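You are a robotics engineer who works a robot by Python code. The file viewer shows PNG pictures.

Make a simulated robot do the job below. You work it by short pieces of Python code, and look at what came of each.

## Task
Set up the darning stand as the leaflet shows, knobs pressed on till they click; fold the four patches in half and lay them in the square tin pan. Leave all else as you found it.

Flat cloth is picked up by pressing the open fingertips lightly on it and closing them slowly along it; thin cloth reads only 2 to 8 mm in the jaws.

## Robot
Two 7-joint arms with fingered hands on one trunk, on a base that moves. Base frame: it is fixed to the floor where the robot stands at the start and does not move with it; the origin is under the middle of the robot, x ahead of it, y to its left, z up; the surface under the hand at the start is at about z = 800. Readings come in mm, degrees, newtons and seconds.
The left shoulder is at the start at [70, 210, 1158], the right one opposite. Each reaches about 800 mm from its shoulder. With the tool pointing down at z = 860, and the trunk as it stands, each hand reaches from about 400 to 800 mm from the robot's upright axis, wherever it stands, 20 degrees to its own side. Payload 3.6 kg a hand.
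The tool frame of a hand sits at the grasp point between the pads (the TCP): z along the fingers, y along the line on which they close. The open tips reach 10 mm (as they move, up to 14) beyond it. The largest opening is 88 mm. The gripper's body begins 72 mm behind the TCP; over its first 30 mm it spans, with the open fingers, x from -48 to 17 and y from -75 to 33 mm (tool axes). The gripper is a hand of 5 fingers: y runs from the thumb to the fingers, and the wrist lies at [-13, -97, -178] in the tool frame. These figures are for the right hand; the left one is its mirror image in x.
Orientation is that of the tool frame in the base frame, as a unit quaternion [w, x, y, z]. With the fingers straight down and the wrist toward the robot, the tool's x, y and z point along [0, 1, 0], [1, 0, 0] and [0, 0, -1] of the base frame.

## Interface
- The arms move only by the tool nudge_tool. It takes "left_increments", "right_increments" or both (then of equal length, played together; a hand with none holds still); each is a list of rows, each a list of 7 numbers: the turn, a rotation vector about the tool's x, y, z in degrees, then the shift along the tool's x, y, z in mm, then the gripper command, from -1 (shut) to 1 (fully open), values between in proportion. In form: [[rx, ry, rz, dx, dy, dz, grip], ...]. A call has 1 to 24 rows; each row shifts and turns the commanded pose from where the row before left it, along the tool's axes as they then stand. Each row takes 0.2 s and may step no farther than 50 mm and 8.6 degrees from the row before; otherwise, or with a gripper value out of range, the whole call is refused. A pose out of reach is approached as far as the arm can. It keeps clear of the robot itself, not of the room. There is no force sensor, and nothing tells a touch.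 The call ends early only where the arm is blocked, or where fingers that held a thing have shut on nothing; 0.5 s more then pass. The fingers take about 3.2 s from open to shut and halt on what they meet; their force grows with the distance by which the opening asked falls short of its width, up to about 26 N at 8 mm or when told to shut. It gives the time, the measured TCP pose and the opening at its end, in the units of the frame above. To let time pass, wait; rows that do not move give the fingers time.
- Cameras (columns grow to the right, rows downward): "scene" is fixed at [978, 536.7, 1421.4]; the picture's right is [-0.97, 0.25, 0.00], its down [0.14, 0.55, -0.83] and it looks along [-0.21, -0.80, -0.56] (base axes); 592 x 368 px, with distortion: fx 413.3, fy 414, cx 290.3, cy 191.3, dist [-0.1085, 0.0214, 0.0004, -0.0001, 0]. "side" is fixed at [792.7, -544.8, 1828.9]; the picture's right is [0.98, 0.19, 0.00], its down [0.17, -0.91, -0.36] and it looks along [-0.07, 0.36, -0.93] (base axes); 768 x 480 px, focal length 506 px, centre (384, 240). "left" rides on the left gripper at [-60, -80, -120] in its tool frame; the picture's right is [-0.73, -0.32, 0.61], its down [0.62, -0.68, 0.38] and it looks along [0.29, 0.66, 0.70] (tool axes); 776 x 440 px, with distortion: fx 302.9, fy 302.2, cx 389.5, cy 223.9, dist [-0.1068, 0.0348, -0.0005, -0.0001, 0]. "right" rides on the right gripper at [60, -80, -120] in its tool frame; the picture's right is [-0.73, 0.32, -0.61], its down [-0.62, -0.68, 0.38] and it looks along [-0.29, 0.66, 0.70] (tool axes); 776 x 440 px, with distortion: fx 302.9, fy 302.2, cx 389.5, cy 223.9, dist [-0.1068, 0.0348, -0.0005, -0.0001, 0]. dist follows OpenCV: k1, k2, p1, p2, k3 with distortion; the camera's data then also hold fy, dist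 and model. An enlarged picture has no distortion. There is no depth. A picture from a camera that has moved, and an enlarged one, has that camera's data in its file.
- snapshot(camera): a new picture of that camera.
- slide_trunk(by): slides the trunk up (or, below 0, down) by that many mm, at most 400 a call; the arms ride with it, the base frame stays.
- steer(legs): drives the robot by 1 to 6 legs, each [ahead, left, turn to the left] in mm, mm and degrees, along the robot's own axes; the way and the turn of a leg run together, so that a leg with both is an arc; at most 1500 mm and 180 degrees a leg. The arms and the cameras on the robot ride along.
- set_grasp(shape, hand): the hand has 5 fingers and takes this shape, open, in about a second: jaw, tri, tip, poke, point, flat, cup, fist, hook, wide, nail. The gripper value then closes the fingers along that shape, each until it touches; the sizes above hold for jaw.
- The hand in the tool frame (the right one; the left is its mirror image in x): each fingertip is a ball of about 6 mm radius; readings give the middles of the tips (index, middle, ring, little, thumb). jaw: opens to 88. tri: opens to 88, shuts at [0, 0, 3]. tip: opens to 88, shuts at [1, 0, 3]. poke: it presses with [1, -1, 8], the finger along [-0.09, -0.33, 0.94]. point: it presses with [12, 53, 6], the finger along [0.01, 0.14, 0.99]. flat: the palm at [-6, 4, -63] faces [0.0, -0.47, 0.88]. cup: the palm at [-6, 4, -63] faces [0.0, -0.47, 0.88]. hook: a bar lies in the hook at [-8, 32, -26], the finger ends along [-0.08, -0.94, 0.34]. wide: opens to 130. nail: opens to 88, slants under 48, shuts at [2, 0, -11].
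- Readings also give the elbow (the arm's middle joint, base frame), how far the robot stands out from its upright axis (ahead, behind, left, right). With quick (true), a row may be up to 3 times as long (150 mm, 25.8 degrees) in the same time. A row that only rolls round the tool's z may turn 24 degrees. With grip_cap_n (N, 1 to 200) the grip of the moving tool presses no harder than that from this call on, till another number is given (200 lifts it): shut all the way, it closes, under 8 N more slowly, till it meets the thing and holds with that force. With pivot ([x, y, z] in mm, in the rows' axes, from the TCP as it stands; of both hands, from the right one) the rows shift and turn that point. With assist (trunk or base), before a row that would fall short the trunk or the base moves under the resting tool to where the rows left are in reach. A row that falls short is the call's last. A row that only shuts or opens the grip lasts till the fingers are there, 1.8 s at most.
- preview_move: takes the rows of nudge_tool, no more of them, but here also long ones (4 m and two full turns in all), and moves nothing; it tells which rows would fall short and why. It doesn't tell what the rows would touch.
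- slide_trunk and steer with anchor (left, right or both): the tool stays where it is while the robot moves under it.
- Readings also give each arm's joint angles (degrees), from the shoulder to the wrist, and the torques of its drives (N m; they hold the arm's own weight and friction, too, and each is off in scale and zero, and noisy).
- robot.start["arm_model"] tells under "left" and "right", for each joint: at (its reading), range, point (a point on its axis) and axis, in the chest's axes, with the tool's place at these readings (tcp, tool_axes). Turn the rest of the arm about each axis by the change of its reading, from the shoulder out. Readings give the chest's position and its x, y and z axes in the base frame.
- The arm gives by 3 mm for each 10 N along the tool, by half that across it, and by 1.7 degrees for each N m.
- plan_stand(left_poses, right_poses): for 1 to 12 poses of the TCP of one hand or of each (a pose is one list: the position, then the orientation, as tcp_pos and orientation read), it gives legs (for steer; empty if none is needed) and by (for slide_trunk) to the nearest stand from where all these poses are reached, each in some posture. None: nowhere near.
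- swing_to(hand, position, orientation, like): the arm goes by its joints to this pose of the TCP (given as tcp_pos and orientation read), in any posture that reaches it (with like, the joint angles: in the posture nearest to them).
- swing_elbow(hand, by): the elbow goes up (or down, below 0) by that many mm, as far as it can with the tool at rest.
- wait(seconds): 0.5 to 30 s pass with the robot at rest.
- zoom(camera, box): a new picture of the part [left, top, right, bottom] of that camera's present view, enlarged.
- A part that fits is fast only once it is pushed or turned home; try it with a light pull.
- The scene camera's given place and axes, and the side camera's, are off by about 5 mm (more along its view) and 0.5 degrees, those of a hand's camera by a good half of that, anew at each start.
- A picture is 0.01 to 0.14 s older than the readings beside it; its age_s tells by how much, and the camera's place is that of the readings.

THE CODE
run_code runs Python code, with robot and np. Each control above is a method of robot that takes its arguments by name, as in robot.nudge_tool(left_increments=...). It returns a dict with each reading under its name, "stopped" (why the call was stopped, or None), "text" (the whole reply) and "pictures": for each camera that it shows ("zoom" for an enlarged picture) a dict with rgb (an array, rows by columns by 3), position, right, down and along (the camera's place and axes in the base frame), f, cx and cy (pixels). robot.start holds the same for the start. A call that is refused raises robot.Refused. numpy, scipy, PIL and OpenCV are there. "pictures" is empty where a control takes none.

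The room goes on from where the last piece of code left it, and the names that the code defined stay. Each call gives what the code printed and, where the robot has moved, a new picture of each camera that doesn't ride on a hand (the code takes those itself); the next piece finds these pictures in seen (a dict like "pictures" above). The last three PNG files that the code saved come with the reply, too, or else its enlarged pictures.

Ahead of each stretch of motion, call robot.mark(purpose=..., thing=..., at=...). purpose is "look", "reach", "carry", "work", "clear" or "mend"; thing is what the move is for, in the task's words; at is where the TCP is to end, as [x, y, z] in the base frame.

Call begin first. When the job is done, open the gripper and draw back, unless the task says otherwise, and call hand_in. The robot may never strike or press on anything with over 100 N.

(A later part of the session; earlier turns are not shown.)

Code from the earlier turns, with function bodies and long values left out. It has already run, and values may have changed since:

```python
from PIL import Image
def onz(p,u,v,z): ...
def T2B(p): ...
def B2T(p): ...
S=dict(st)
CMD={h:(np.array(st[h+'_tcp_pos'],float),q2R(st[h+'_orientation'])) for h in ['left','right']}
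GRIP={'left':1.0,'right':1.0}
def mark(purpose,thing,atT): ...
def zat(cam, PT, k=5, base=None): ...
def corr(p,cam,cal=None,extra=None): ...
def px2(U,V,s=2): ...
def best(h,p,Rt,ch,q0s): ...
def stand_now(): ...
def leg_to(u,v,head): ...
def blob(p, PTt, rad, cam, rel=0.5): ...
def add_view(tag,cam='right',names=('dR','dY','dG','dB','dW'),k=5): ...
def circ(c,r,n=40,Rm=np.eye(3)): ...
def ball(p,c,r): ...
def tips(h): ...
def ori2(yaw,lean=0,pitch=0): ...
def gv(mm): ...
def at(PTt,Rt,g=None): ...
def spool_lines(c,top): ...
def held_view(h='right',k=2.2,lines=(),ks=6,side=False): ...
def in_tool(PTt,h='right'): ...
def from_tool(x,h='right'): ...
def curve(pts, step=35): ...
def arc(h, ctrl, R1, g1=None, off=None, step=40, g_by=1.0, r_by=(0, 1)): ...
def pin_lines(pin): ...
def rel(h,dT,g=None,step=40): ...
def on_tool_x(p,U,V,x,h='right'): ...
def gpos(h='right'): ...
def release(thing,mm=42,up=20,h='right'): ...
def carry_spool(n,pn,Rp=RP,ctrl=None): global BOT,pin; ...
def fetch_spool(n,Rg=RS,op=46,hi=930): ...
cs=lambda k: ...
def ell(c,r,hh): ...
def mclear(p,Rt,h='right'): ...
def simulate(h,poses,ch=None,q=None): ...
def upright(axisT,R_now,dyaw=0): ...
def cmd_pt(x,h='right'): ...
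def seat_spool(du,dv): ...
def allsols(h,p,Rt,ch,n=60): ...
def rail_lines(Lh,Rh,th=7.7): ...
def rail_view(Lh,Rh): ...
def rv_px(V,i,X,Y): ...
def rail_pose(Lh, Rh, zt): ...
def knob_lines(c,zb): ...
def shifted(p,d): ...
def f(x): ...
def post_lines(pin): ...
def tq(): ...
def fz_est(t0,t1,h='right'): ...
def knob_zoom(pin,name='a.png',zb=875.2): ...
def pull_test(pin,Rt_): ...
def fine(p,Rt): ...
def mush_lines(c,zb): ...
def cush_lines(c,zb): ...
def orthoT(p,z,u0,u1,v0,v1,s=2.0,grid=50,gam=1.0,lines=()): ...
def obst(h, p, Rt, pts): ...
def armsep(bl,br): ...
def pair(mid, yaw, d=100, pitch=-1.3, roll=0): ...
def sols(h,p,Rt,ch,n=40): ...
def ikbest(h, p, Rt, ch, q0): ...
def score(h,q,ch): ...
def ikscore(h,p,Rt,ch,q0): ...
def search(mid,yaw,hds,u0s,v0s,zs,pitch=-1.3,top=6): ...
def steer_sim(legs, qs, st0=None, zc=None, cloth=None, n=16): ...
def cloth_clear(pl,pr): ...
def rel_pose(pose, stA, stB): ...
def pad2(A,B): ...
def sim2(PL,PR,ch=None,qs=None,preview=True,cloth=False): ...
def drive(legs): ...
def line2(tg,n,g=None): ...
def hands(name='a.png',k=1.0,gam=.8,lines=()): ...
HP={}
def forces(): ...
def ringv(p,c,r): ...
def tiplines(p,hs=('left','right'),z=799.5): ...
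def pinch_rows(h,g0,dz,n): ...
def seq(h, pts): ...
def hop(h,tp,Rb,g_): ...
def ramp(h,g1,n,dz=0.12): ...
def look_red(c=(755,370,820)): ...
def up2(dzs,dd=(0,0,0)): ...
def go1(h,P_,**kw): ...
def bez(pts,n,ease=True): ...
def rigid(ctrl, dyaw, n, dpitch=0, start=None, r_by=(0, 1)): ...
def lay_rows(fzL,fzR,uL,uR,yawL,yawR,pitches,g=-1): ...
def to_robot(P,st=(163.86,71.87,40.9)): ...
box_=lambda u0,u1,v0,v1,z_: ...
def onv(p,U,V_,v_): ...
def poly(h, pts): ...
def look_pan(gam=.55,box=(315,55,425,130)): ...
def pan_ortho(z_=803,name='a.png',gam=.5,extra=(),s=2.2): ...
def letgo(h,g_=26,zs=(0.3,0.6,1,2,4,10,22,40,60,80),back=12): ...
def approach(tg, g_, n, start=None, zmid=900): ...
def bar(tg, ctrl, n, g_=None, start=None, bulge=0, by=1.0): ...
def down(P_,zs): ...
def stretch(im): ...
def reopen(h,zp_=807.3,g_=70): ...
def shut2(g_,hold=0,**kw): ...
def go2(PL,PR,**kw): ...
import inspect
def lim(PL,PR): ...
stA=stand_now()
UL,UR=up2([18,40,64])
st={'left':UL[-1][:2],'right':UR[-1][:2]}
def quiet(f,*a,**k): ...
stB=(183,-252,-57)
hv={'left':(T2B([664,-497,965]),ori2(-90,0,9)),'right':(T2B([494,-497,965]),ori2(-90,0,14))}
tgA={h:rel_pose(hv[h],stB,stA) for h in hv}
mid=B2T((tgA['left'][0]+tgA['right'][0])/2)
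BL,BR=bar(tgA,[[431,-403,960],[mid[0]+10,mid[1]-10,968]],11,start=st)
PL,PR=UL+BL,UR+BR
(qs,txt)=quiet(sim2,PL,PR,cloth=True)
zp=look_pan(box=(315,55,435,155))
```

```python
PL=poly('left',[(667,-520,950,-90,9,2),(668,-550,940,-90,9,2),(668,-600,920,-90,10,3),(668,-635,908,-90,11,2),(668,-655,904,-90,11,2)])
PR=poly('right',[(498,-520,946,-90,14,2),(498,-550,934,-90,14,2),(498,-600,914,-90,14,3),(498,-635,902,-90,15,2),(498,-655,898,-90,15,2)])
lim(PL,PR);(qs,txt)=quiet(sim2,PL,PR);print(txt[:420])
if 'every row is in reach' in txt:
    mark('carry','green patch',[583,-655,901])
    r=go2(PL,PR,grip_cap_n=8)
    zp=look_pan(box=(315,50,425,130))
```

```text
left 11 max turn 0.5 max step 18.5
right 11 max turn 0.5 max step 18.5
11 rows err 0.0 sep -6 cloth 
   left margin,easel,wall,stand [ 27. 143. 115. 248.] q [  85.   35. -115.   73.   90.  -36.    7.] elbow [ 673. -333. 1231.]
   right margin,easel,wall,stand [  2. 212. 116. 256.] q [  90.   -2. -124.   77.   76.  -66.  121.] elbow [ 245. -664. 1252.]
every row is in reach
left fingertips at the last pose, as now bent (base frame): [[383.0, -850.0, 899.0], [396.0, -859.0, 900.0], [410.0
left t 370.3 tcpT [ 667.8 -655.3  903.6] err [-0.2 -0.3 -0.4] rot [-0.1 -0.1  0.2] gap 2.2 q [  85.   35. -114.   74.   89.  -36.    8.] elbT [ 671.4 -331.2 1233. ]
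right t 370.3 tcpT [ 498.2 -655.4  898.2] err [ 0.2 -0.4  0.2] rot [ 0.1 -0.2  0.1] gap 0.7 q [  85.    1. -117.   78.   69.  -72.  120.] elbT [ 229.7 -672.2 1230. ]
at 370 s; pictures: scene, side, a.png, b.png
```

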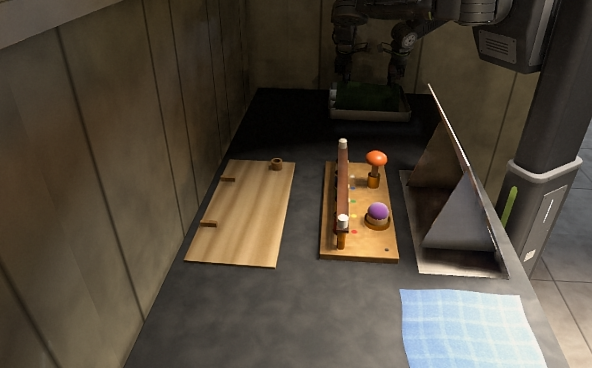

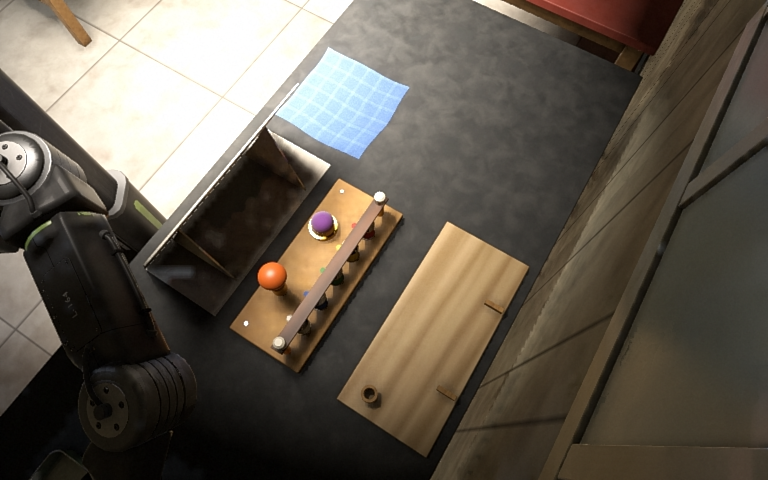

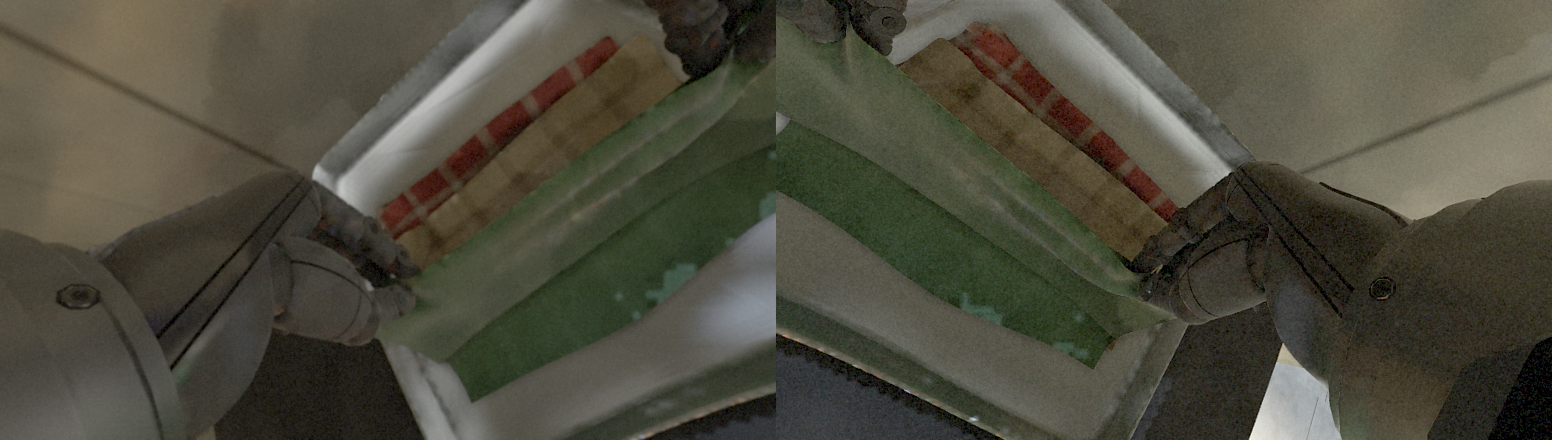

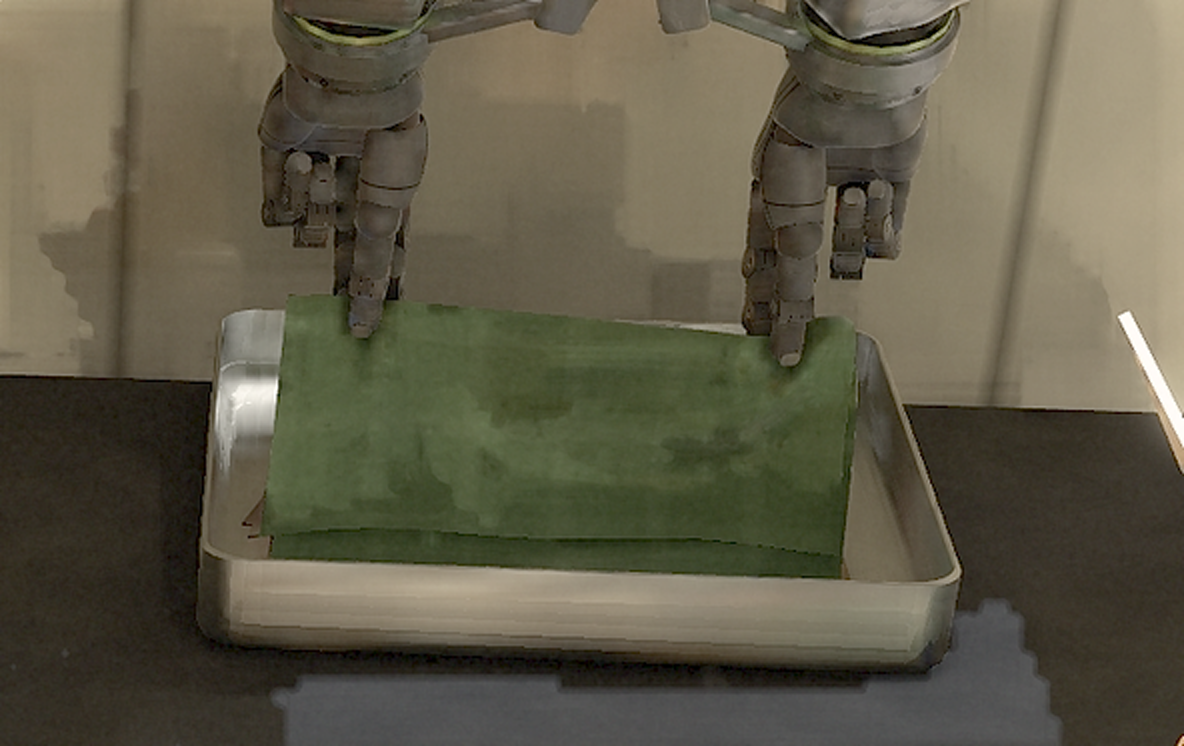

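```python
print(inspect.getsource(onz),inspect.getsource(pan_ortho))
def oz(h,U,V_,z): return B2T(onz(HP[h],U-(776 if h=='right' else 0),V_,z)).round(1)
for z in (805,):
    print('bottom L',[oz('left',*p,z) for p in [(472,402),(560,360),(630,325),(700,265),(760,222)]])
    print('bottom R',[oz('right',*p,z) for p in [(1093,368),(1020,333),(930,293),(860,240),(790,197)]])
for z in (815,822):
    print('top L',[oz('left',*p,z) for p in [(447,362),(490,322),(590,252),(700,180),(770,143)]])
    print('top R',[oz('right',*p,z) for p in [(1113,338),(1060,290),(960,222),(860,155),(792,120)]])
print('top scene',[onv(zp,U/2,V_/2,-625).round() for U,V_ in [(262,536),(400,528),(600,537),(740,540),(840,555)]])
pan_ortho(810,'a.png')
```

```text
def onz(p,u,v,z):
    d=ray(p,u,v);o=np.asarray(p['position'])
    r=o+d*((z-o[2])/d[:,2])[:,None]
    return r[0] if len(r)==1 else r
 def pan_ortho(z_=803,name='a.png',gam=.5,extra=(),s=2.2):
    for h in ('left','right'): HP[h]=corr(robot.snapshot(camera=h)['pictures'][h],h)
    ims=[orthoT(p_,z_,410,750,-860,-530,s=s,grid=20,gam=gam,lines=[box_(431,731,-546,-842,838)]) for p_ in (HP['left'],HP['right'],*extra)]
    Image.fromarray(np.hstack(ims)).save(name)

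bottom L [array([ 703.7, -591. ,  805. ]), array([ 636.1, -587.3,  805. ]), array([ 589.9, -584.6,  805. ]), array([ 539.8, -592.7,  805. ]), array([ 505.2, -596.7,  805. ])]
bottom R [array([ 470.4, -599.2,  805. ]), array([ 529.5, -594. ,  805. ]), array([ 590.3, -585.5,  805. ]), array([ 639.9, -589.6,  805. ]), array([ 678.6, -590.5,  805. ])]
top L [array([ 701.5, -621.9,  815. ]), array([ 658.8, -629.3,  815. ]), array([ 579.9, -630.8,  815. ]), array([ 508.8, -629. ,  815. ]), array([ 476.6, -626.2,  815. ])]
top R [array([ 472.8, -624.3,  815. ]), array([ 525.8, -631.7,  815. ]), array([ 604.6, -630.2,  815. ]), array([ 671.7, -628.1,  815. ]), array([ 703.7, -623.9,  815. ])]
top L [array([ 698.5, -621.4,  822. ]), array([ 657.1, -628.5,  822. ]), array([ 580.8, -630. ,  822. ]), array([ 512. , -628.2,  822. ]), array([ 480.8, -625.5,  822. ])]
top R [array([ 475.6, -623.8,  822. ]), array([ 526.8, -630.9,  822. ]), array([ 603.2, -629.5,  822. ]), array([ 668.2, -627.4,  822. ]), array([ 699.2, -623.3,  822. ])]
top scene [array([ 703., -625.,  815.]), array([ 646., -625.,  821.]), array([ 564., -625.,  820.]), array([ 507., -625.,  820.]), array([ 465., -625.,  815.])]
at 370 s; pictures: a.png
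```

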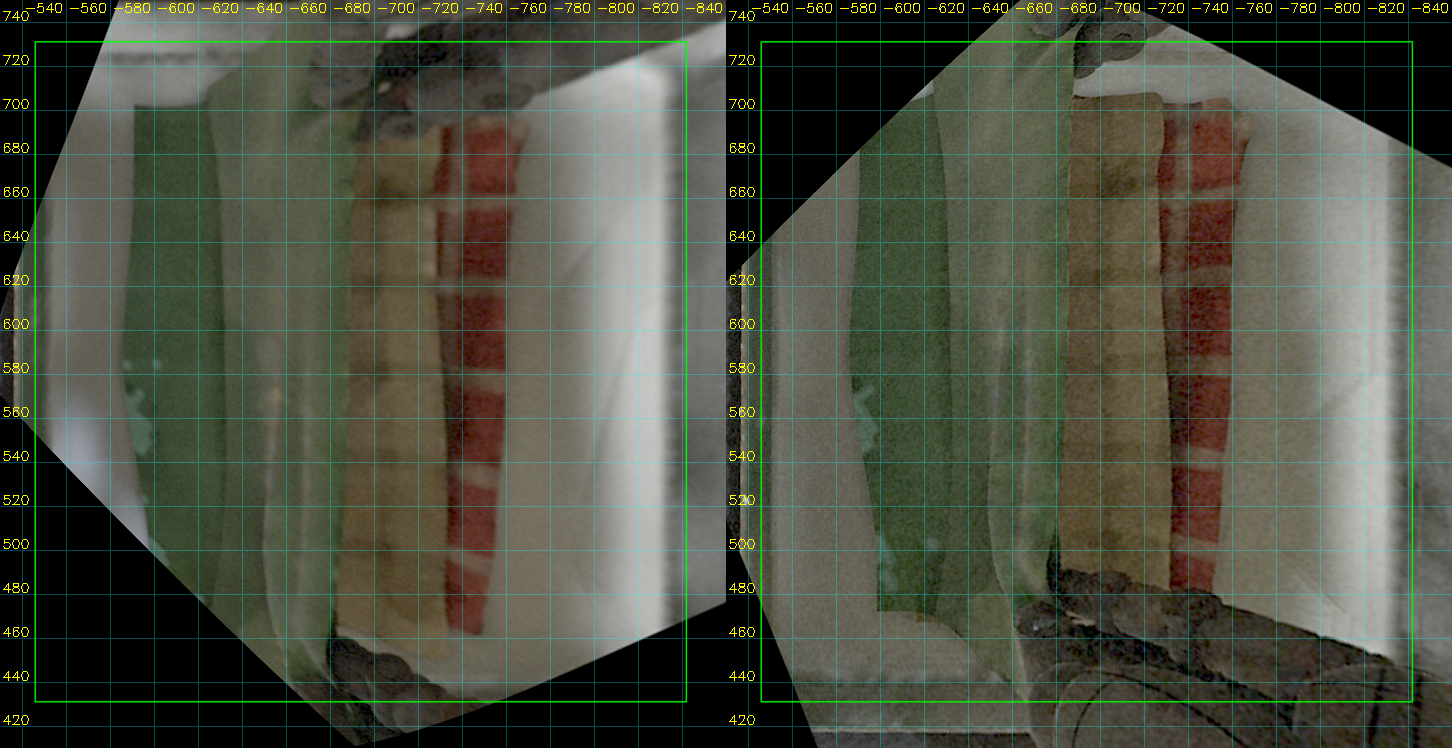

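```python
PL=poly('left',[(668,-647,912,-90,11,1),(668,-630,916,-90,12,2),(668,-609,913,-90,13,2)])
PR=poly('right',[(498,-648,907,-90,15,1),(498,-633,911,-90,16,2),(498,-614,908,-90,16,2)])
lim(PL,PR);(qs,txt)=quiet(sim2,PL,PR);print(txt[:420])
def edges():
    global zp
    zp=look_pan(box=(315,50,425,130))
if 'every row is in reach' in txt:
    mark('work','green patch',[583,-611,910])
    r=go2(PL,PR,grip_cap_n=8)
    edges()
```

```text
left 5 max turn 0.5 max step 11.3
right 5 max turn 0.5 max step 11.4
5 rows err 0.0 sep -5 cloth 
   left margin,easel,wall,stand [ 30. 145. 123. 279.] q [  88.   42. -117.   84.   85.  -38.   12.] elbow [ 691. -297. 1247.]
   right margin,easel,wall,stand [  6. 311. 116. 356.] q [  86.   -1. -116.   83.   70.  -75.  125.] elbow [ 241. -667. 1234.]
every row is in reach
left fingertips at the last pose, as now bent (base frame): [[399.0, -807.0, 908.0], [412.0, -816.0, 909.0], [425.0,
left t 371.9 tcpT [ 667.7 -609.4  912.2] err [-0.3 -0.4 -0.8] rot [-0.1  0.2  0.3] gap 2.2 q [  88.   43. -116.   85.   85.  -38.   13.] elbT [ 688.2 -293.8 1247. ]
right t 371.9 tcpT [ 497.6 -614.4  907.7] err [-0.4 -0.4 -0.3] rot [-0.1 -0.  -0. ] gap 0.7 q [  87.   -1. -118.   83.   71.  -74.  126.] elbT [ 240.8 -664.8 1242. ]
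at 372 s; pictures: scene, side, a.png, b.png
```

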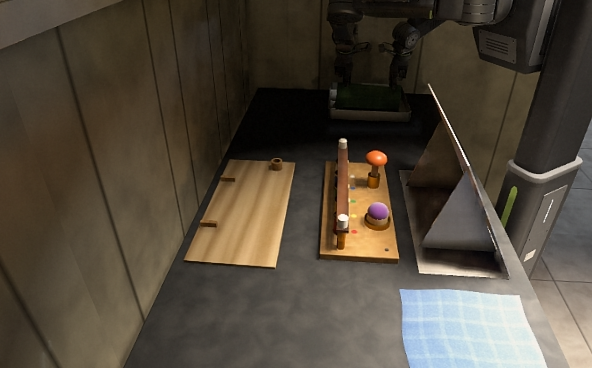

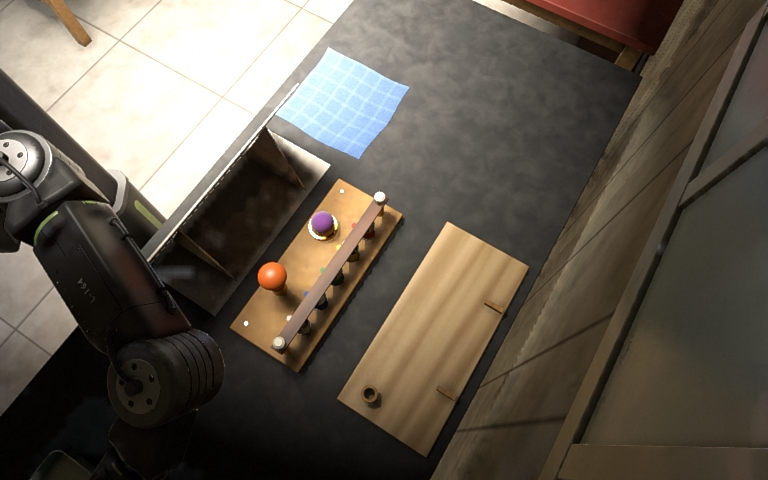

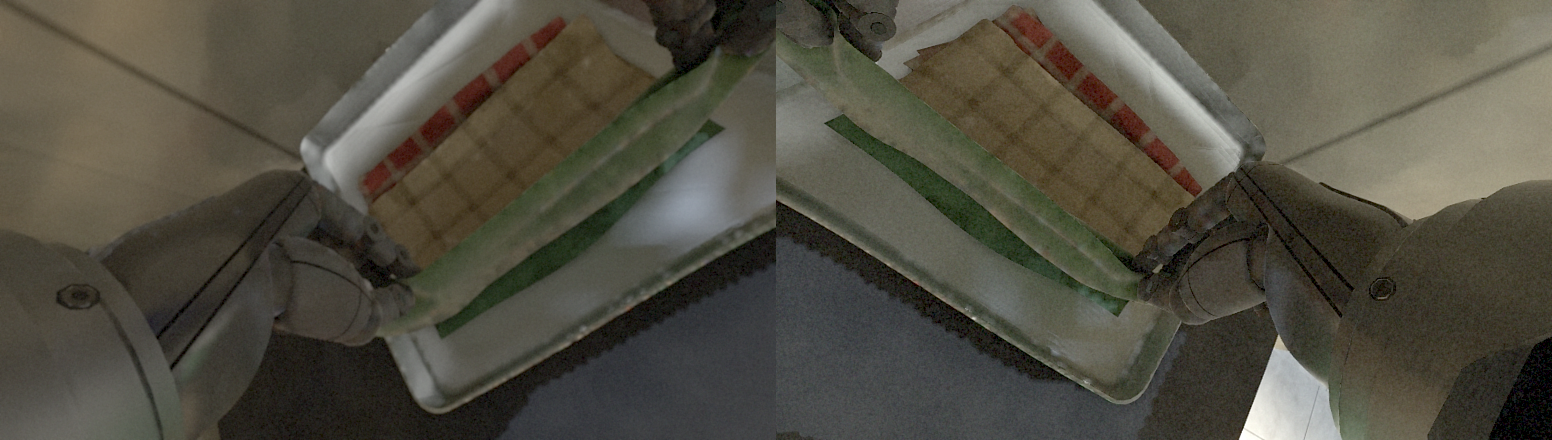

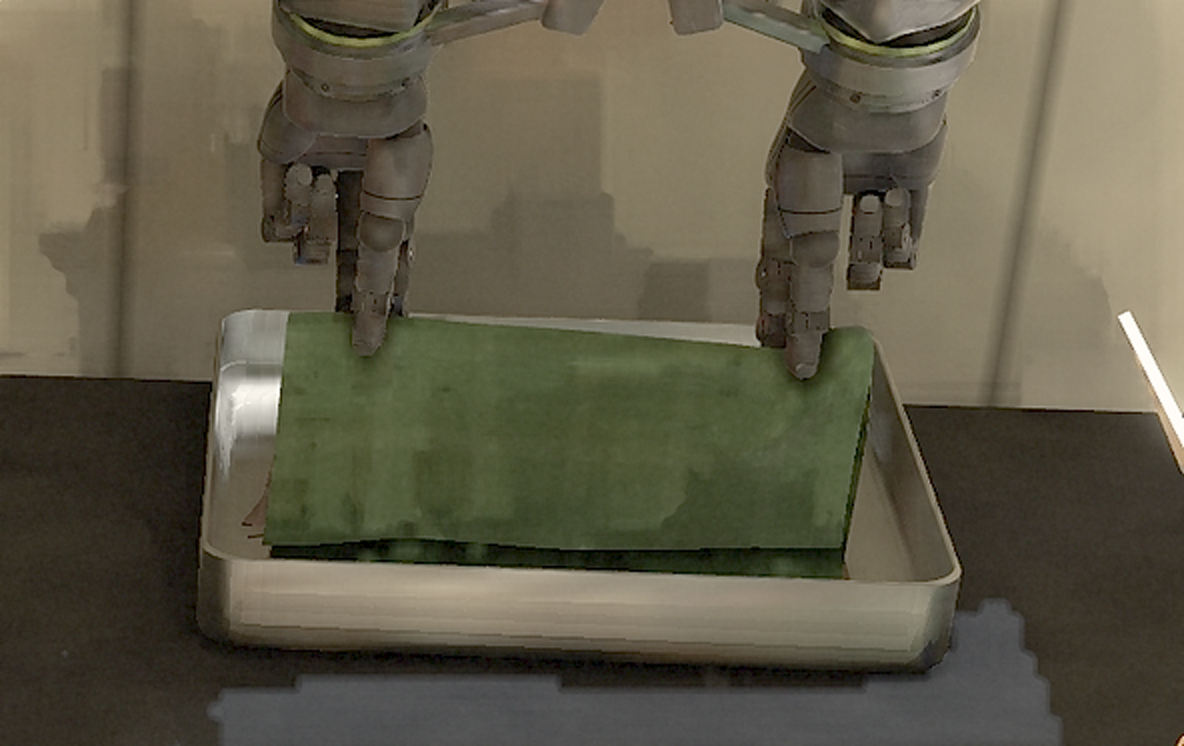

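```python
print('bottom L',[oz('left',*p,805) for p in [(442,338),(530,288),(590,250),(660,180),(724,128)]])
print('bottom R',[oz('right',*p,805) for p in [(1118,316),(1050,282),(970,238),(890,165),(824,124)]])
print('top L',[oz('left',*p,822) for p in [(425,327),(470,300),(580,230),(660,168),(708,118)]])
print('top R',[oz('right',*p,822) for p in [(1130,302),(1070,278),(960,190),(880,137),(843,113)]])
print('top scene',[onv(zp,U/2,V_/2,-605).round() for U,V_ in [(264,544),(400,538),(600,549),(740,548),(843,548)]])
```

```text
bottom L [array([ 702.9, -591.1,  805. ]), array([ 624.1, -586.2,  805. ]), array([ 576. , -584.4,  805. ]), array([ 513.3, -595.1,  805. ]), array([ 467.8, -599. ,  805. ])]
bottom R [array([ 470.3, -599.7,  805. ]), array([ 531.7, -591.6,  805. ]), array([ 595.5, -584.6,  805. ]), array([ 665.1, -592.8,  805. ]), array([ 706. , -590.4,  805. ])]
top L [array([ 703.9, -602.8,  822. ]), array([ 662.3, -600.7,  822. ]), array([ 574.3, -596.6,  822. ]), array([ 514.7, -598.6,  822. ]), array([ 477.3, -606.2,  822. ])]
top R [array([ 474.1, -611.6,  822. ]), array([ 523.7, -600.3,  822. ]), array([ 618.5, -604.4,  822. ]), array([ 673.8, -601.1,  822. ]), array([ 695.7, -600. ,  822. ])]
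top scene [array([ 702., -605.,  820.]), array([ 647., -605.,  825.]), array([ 565., -605.,  823.]), array([ 509., -605.,  825.]), array([ 468., -605.,  827.])]
at 372 s; pictures: none, as the robot has not moved
```

```python
PL=poly('left',[(668,-603,904,-90,13,1),(668,-602,897,-90,13,1),(668,-616,894,-90,13,1),(668,-640,880,-90,14,2),(668,-668,855,-90,15,3),(668,-684,834,-90,15,3)])
PR=poly('right',[(498,-608,898,-90,16,1),(498,-607,890,-90,16,1),(498,-621,887,-90,16,1),(498,-645,874,-90,16,2),(498,-672,852,-90,17,3),(498,-687,834,-90,17,3)])
lim(PL,PR);(qs,txt)=quiet(sim2,PL,PR);print(txt[:420])
if 'every row is in reach' in txt:
    mark('work','green patch',[583,-685,834])
    r=go2(PL,PR,grip_cap_n=8)
    edges()
```

```text
left 11 max turn 0.5 max step 14.3
right 11 max turn 0.33 max step 14.3
11 rows err 0.0 sep -5 cloth 
   left margin,easel,wall,stand [ 30. 125.  87. 249.] q [  73.   20. -109.   46.  100.  -39.   -9.] elbow [ 622. -387. 1171.]
   right margin,easel,wall,stand [  8. 302.  82. 346.] q [  77.   -1. -121.   62.   70.  -63.  111.] elbow [ 238. -657. 1188.]
every row is in reach
left fingertips at the last pose, as now bent (base frame): [[373.0, -877.0, 829.0], [386.0, -886.0, 830.0], [398.0
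left t 375.2 tcpT [ 668.2 -685.   833.2] err [ 0.2 -1.  -0.8] rot [-0.   0.   0.1] gap 2.2 q [  72.   21. -108.   47.   98.  -39.   -8.] elbT [ 622.5 -382.9 1171. ]
right t 375.2 tcpT [ 497.3 -687.2  833.4] err [-0.7 -0.2 -0.6] rot [0.1 0.1 0.1] gap 0.7 q [  76.   -0. -118.   63.   68.  -64.  111.] elbT [ 231.  -658.9 1183. ]
at 375 s; pictures: scene, side, a.png, b.png
```

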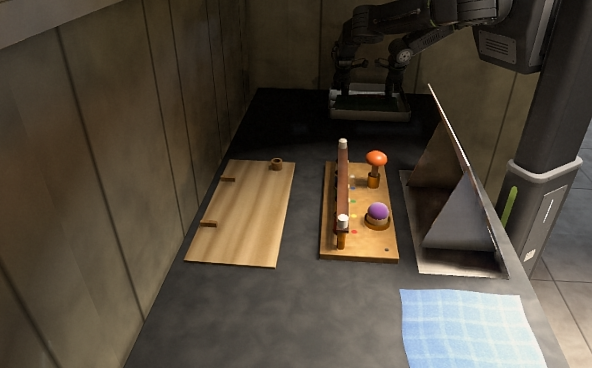

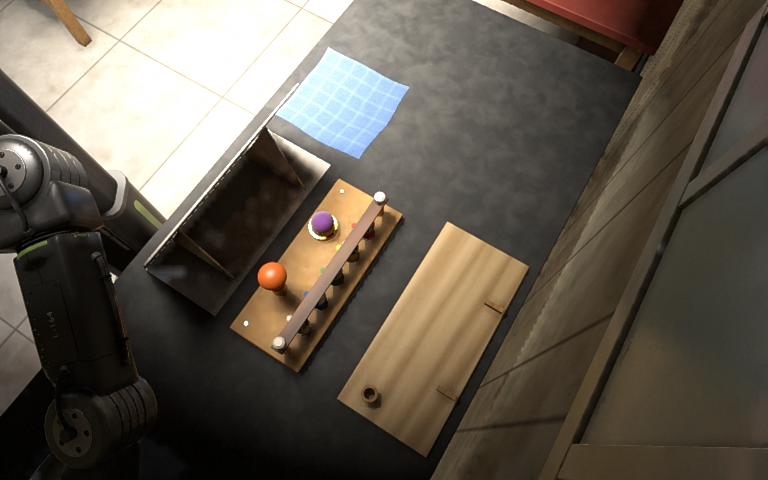

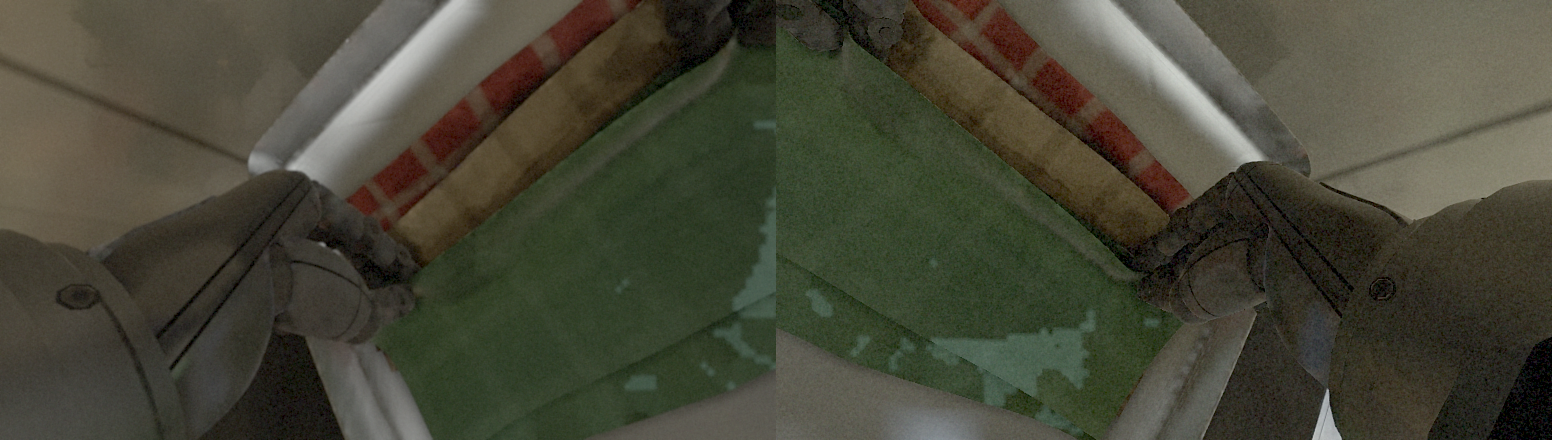

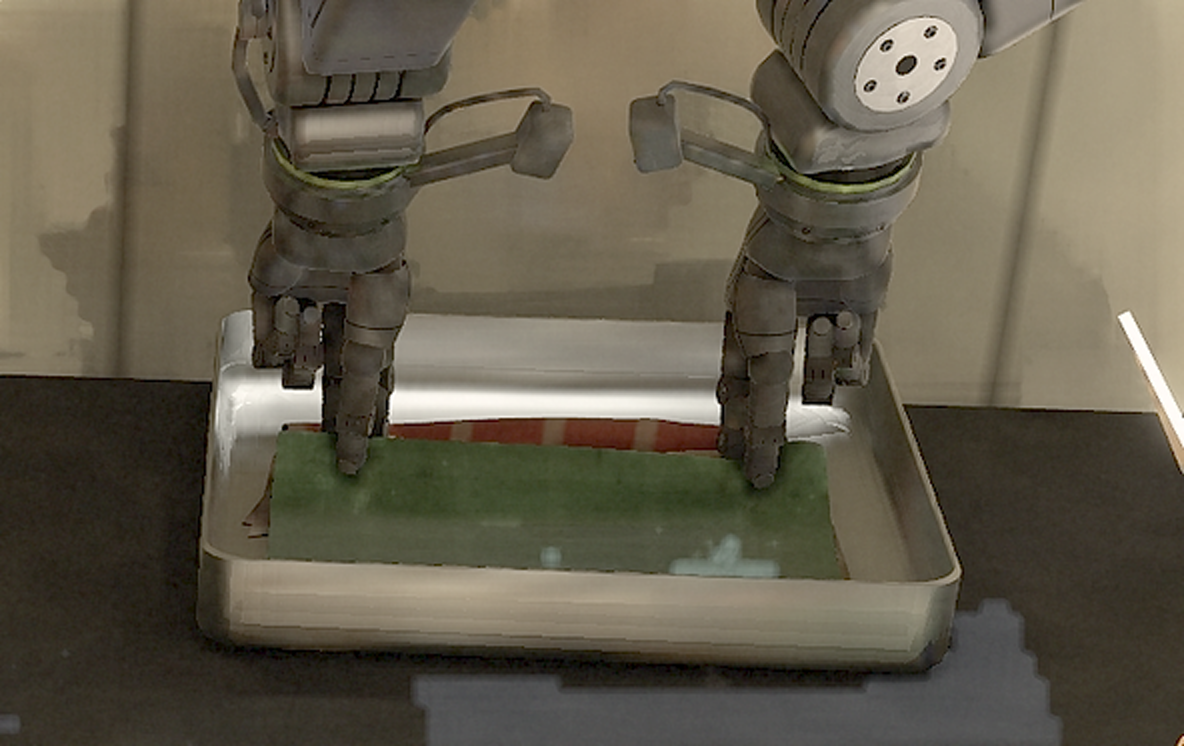

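```python
print('bottom L',[oz('left',*p,805) for p in [(590,438),(680,408),(772,375)]])
print('bottom R',[oz('right',*p,805) for p in [(1075,438),(960,398),(850,362),(790,335)]])
print('top L',[oz('left',*p,811) for p in [(490,436),(560,395),(660,352),(770,296)]])
print('top R',[oz('right',*p,811) for p in [(1085,432),(1000,378),(900,325),(790,262)]])
pan_ortho(808,'a.png')
```

```text
bottom L [array([ 637.5, -588.6,  805. ]), array([ 602. , -585.8,  805. ]), array([ 572.2, -585.6,  805. ])]
bottom R [array([ 481.5, -598.4,  805. ]), array([ 541.2, -591.6,  805. ]), array([ 585.6, -585.8,  805. ]), array([ 607.1, -586.2,  805. ])]
top L [array([ 674.6, -607.2,  811. ]), array([ 636.4, -609.1,  811. ]), array([ 594.1, -605.9,  811. ]), array([ 555. , -606.5,  811. ])]
top R [array([ 481.1, -604.4,  811. ]), array([ 532.6, -607.9,  811. ]), array([ 580.5, -606.6,  811. ]), array([ 624.4, -607.8,  811. ])]
at 375 s; pictures: a.png
```

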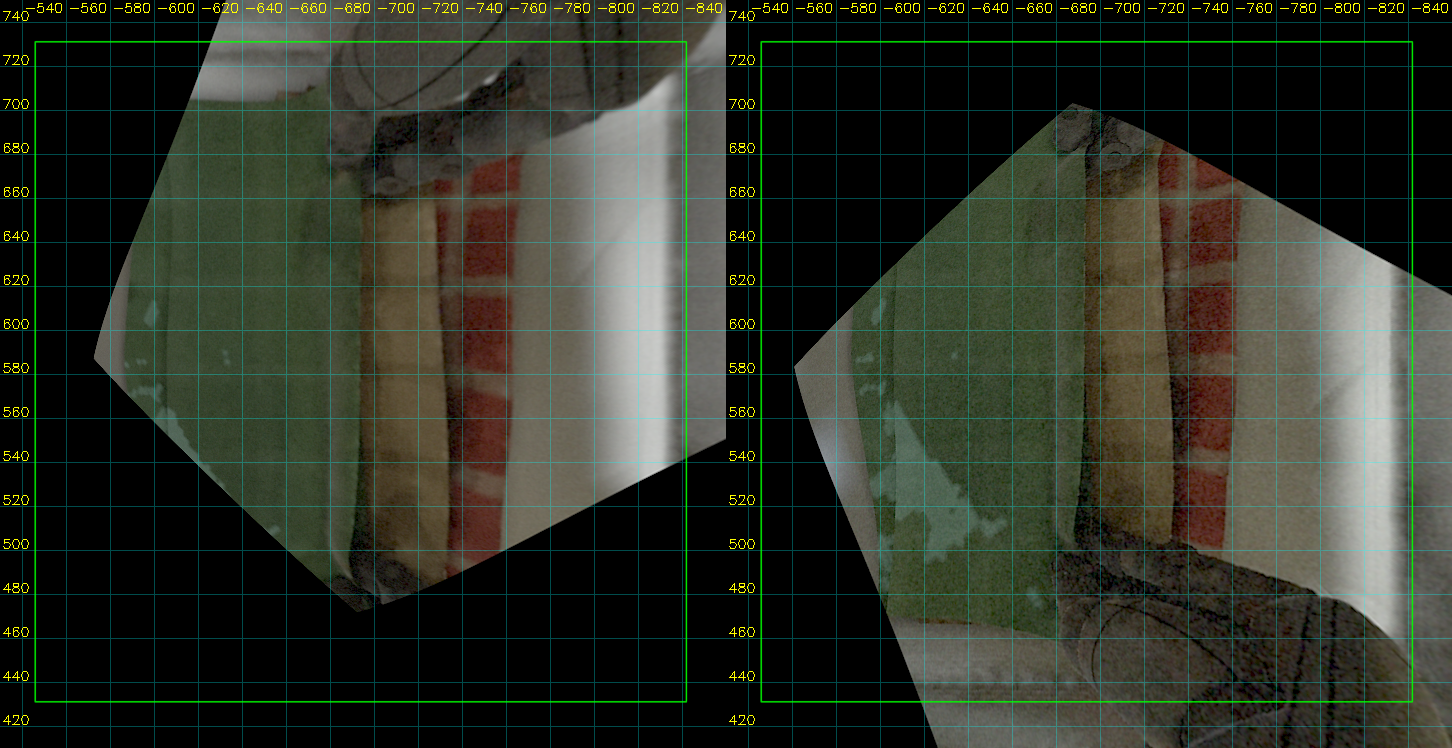

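```python
def letgo2(h,fw=4):
    p0,Ra=CMD[h];zs=(0.3,0.6,1,2,4,10,22,40,60,80);gs=[6,11,16,21,26,26,28,32,36,40];fs=[0.5,1.5,2.5,3.5,4,4,3,0,-8,-18]
    return [(p0+T2B([0,-f_,z_]),Ra,gv(g_)) for z_,g_,f_ in zip(zs,gs,fs)]
PL,PR=letgo2('left'),letgo2('right')
lim(PL,PR);(qs,txt)=quiet(sim2,PL,PR);print(txt[:420])
if 'every row is in reach' in txt:
    mark('clear','green patch',[583,-667,914])
    r=go2(PL,PR,grip_cap_n=8)
    edges();pan_ortho(812,'c.png')
```

```text
left 10 max turn 0.0 max step 22.4
right 10 max turn 0.0 max step 22.4
10 rows err 0.0 sep -5 cloth 
   left margin,easel,wall,stand [ 36. 124.  83. 247.] q [  84.   31. -111.   67.   93.  -44.    3.] elbow [ 664. -351. 1228.]
   right margin,easel,wall,stand [  9. 370.  78. 411.] q [  86.    3. -114.   77.   71.  -72.  115.] elbow [ 224. -679. 1234.]
every row is in reach
left fingertips at the last pose, as now bent (base frame): [[379.0, -860.0, 908.0], [392.0, -869.0, 910.0], [404.0
left t 378.3 tcpT [ 667.9 -666.5  912.8] err [-0.1 -0.5 -1.2] rot [-0.1 -0.1  0.1] gap 39.2 q [  86.   31. -114.   68.   95.  -42.    4.] elbT [ 661.7 -350.9 1236. ]
right t 378.3 tcpT [ 497.5 -669.1  913.6] err [-0.5 -0.1 -0.4] rot [-0.2  0.   0.1] gap 38.2 q [  85.    4. -113.   77.   70.  -74.  115.] elbT [ 219.5 -679.3 1231. ]
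at 378 s; pictures: scene, side, a.png, b.png, c.png
```

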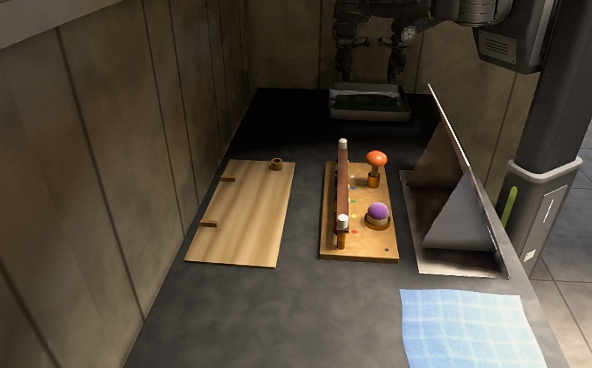

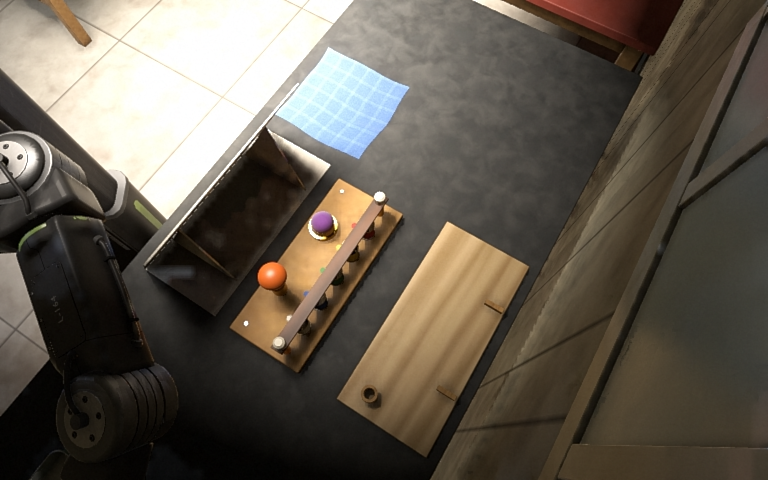

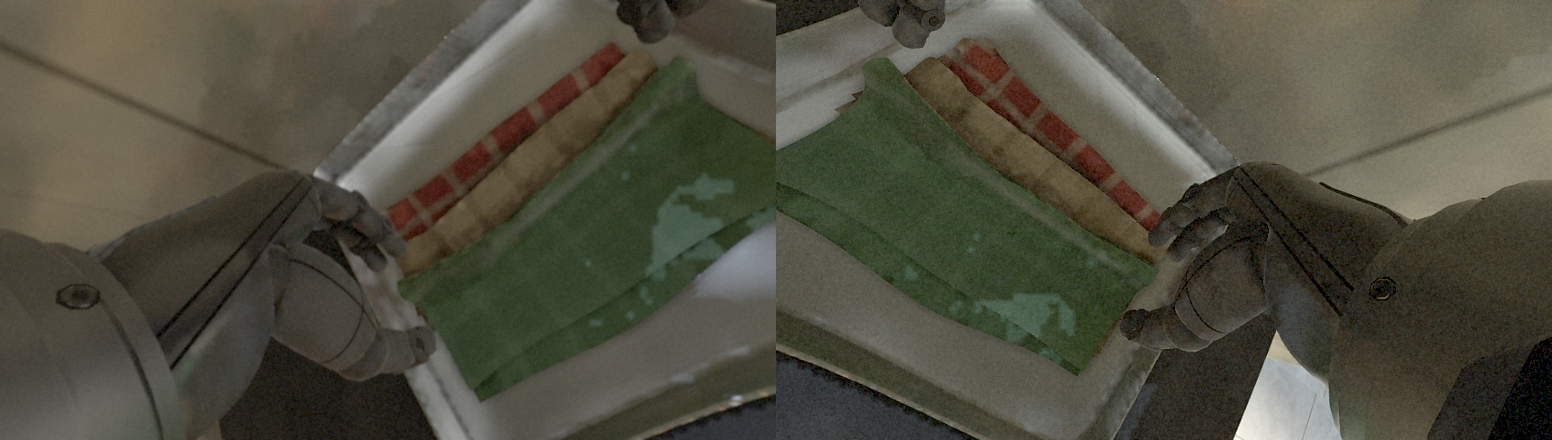

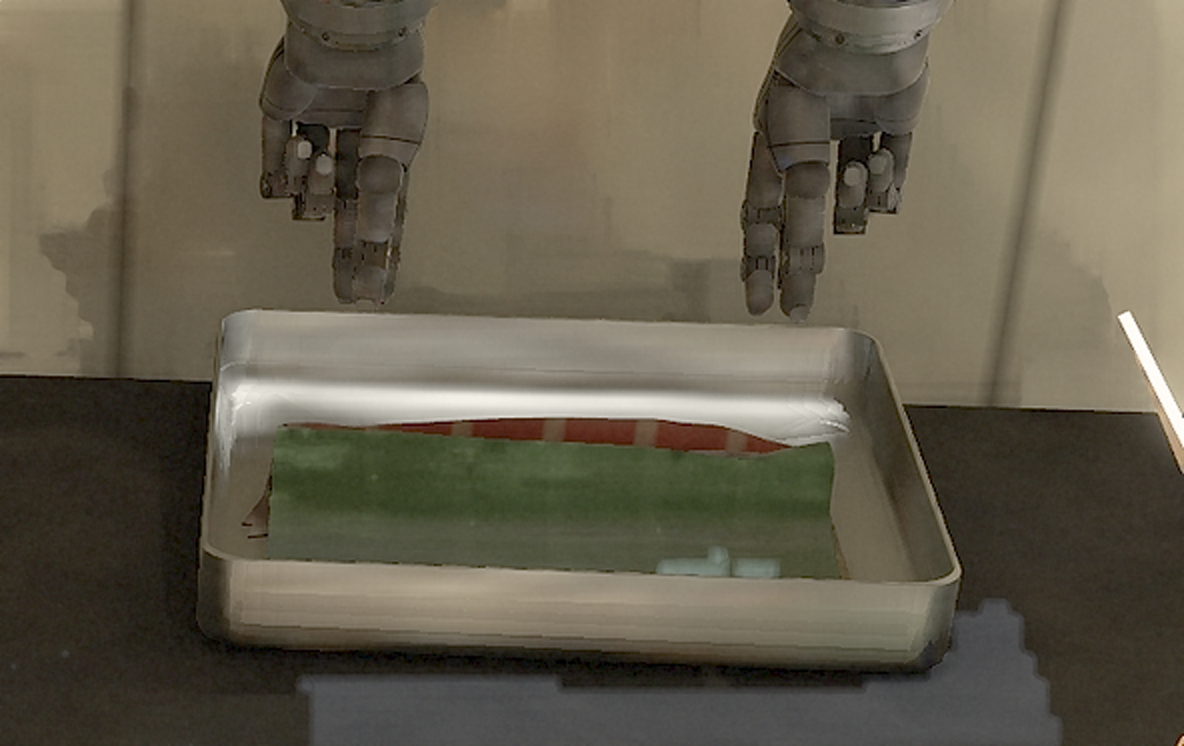

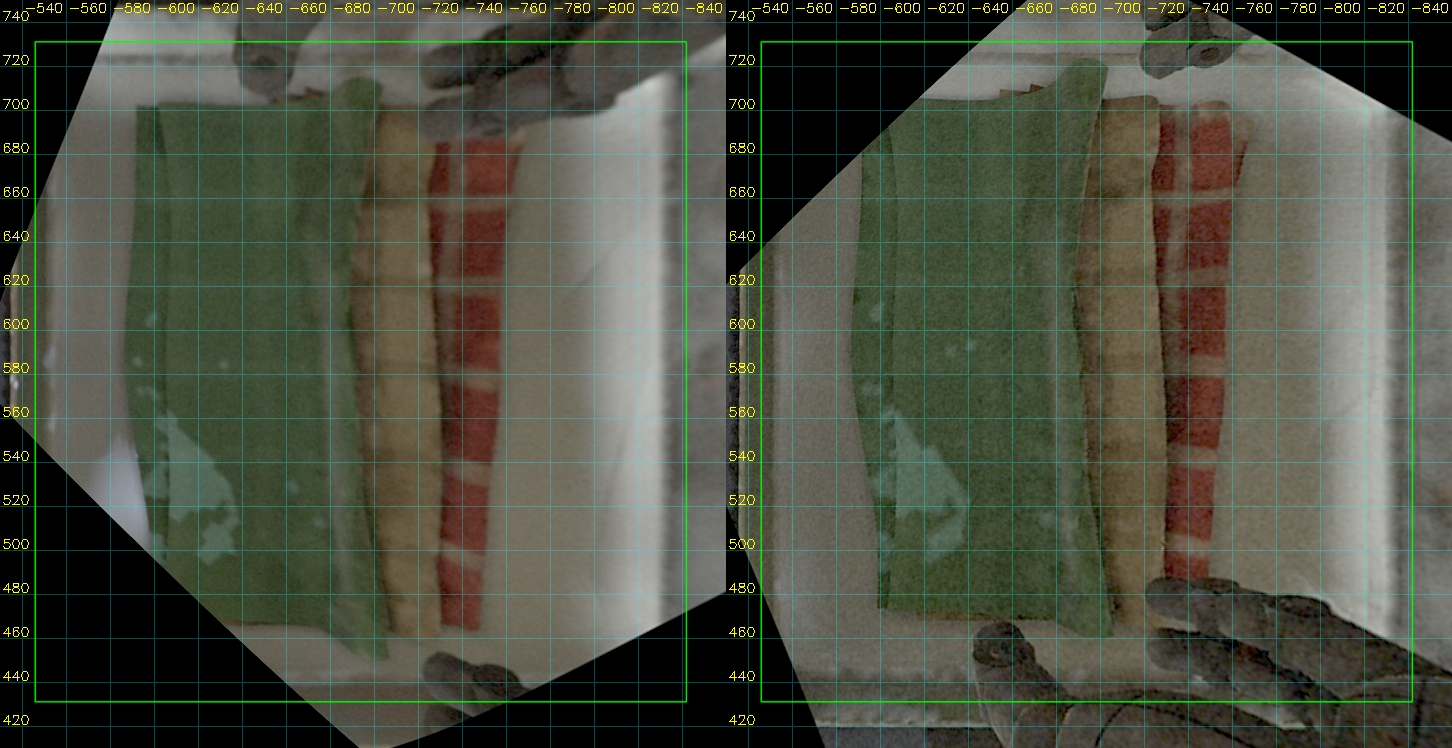

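```python
zl=corr(zat('left',[700,-700,825],3),'left');zr=corr(zat('right',[700,-700,825],3),'right')
zl2=corr(zat('left',[470,-700,825],3),'left');zr2=corr(zat('right',[470,-700,825],3),'right')
def g_(p): return (255*(np.asarray(p['rgb'])/255.)**.5).astype(np.uint8)
Image.fromarray(np.vstack([np.hstack([g_(zl)[:440,:776],g_(zr)[:440,:776]]),np.hstack([g_(zl2)[:440,:776],g_(zr2)[:440,:776]])])).save('a.png')
print(zl['rgb'].shape,zr['rgb'].shape)
print([onv(zp,U/2,V_/2,-688).round() for U,V_ in [(280,428),(560,442),(825,443)]])
print([onv(zp,U/2,V_/2,-750).round() for U,V_ in [(290,424),(560,418),(700,422)]])
```

```text
(443, 776, 3) (443, 776, 3)
[array([ 697., -688.,  839.]), array([ 578., -688.,  836.]), array([ 468., -688.,  840.])]
[array([ 692., -750.,  817.]), array([ 574., -750.,  824.]), array([ 513., -750.,  824.])]
at 378 s; pictures: a.png
```

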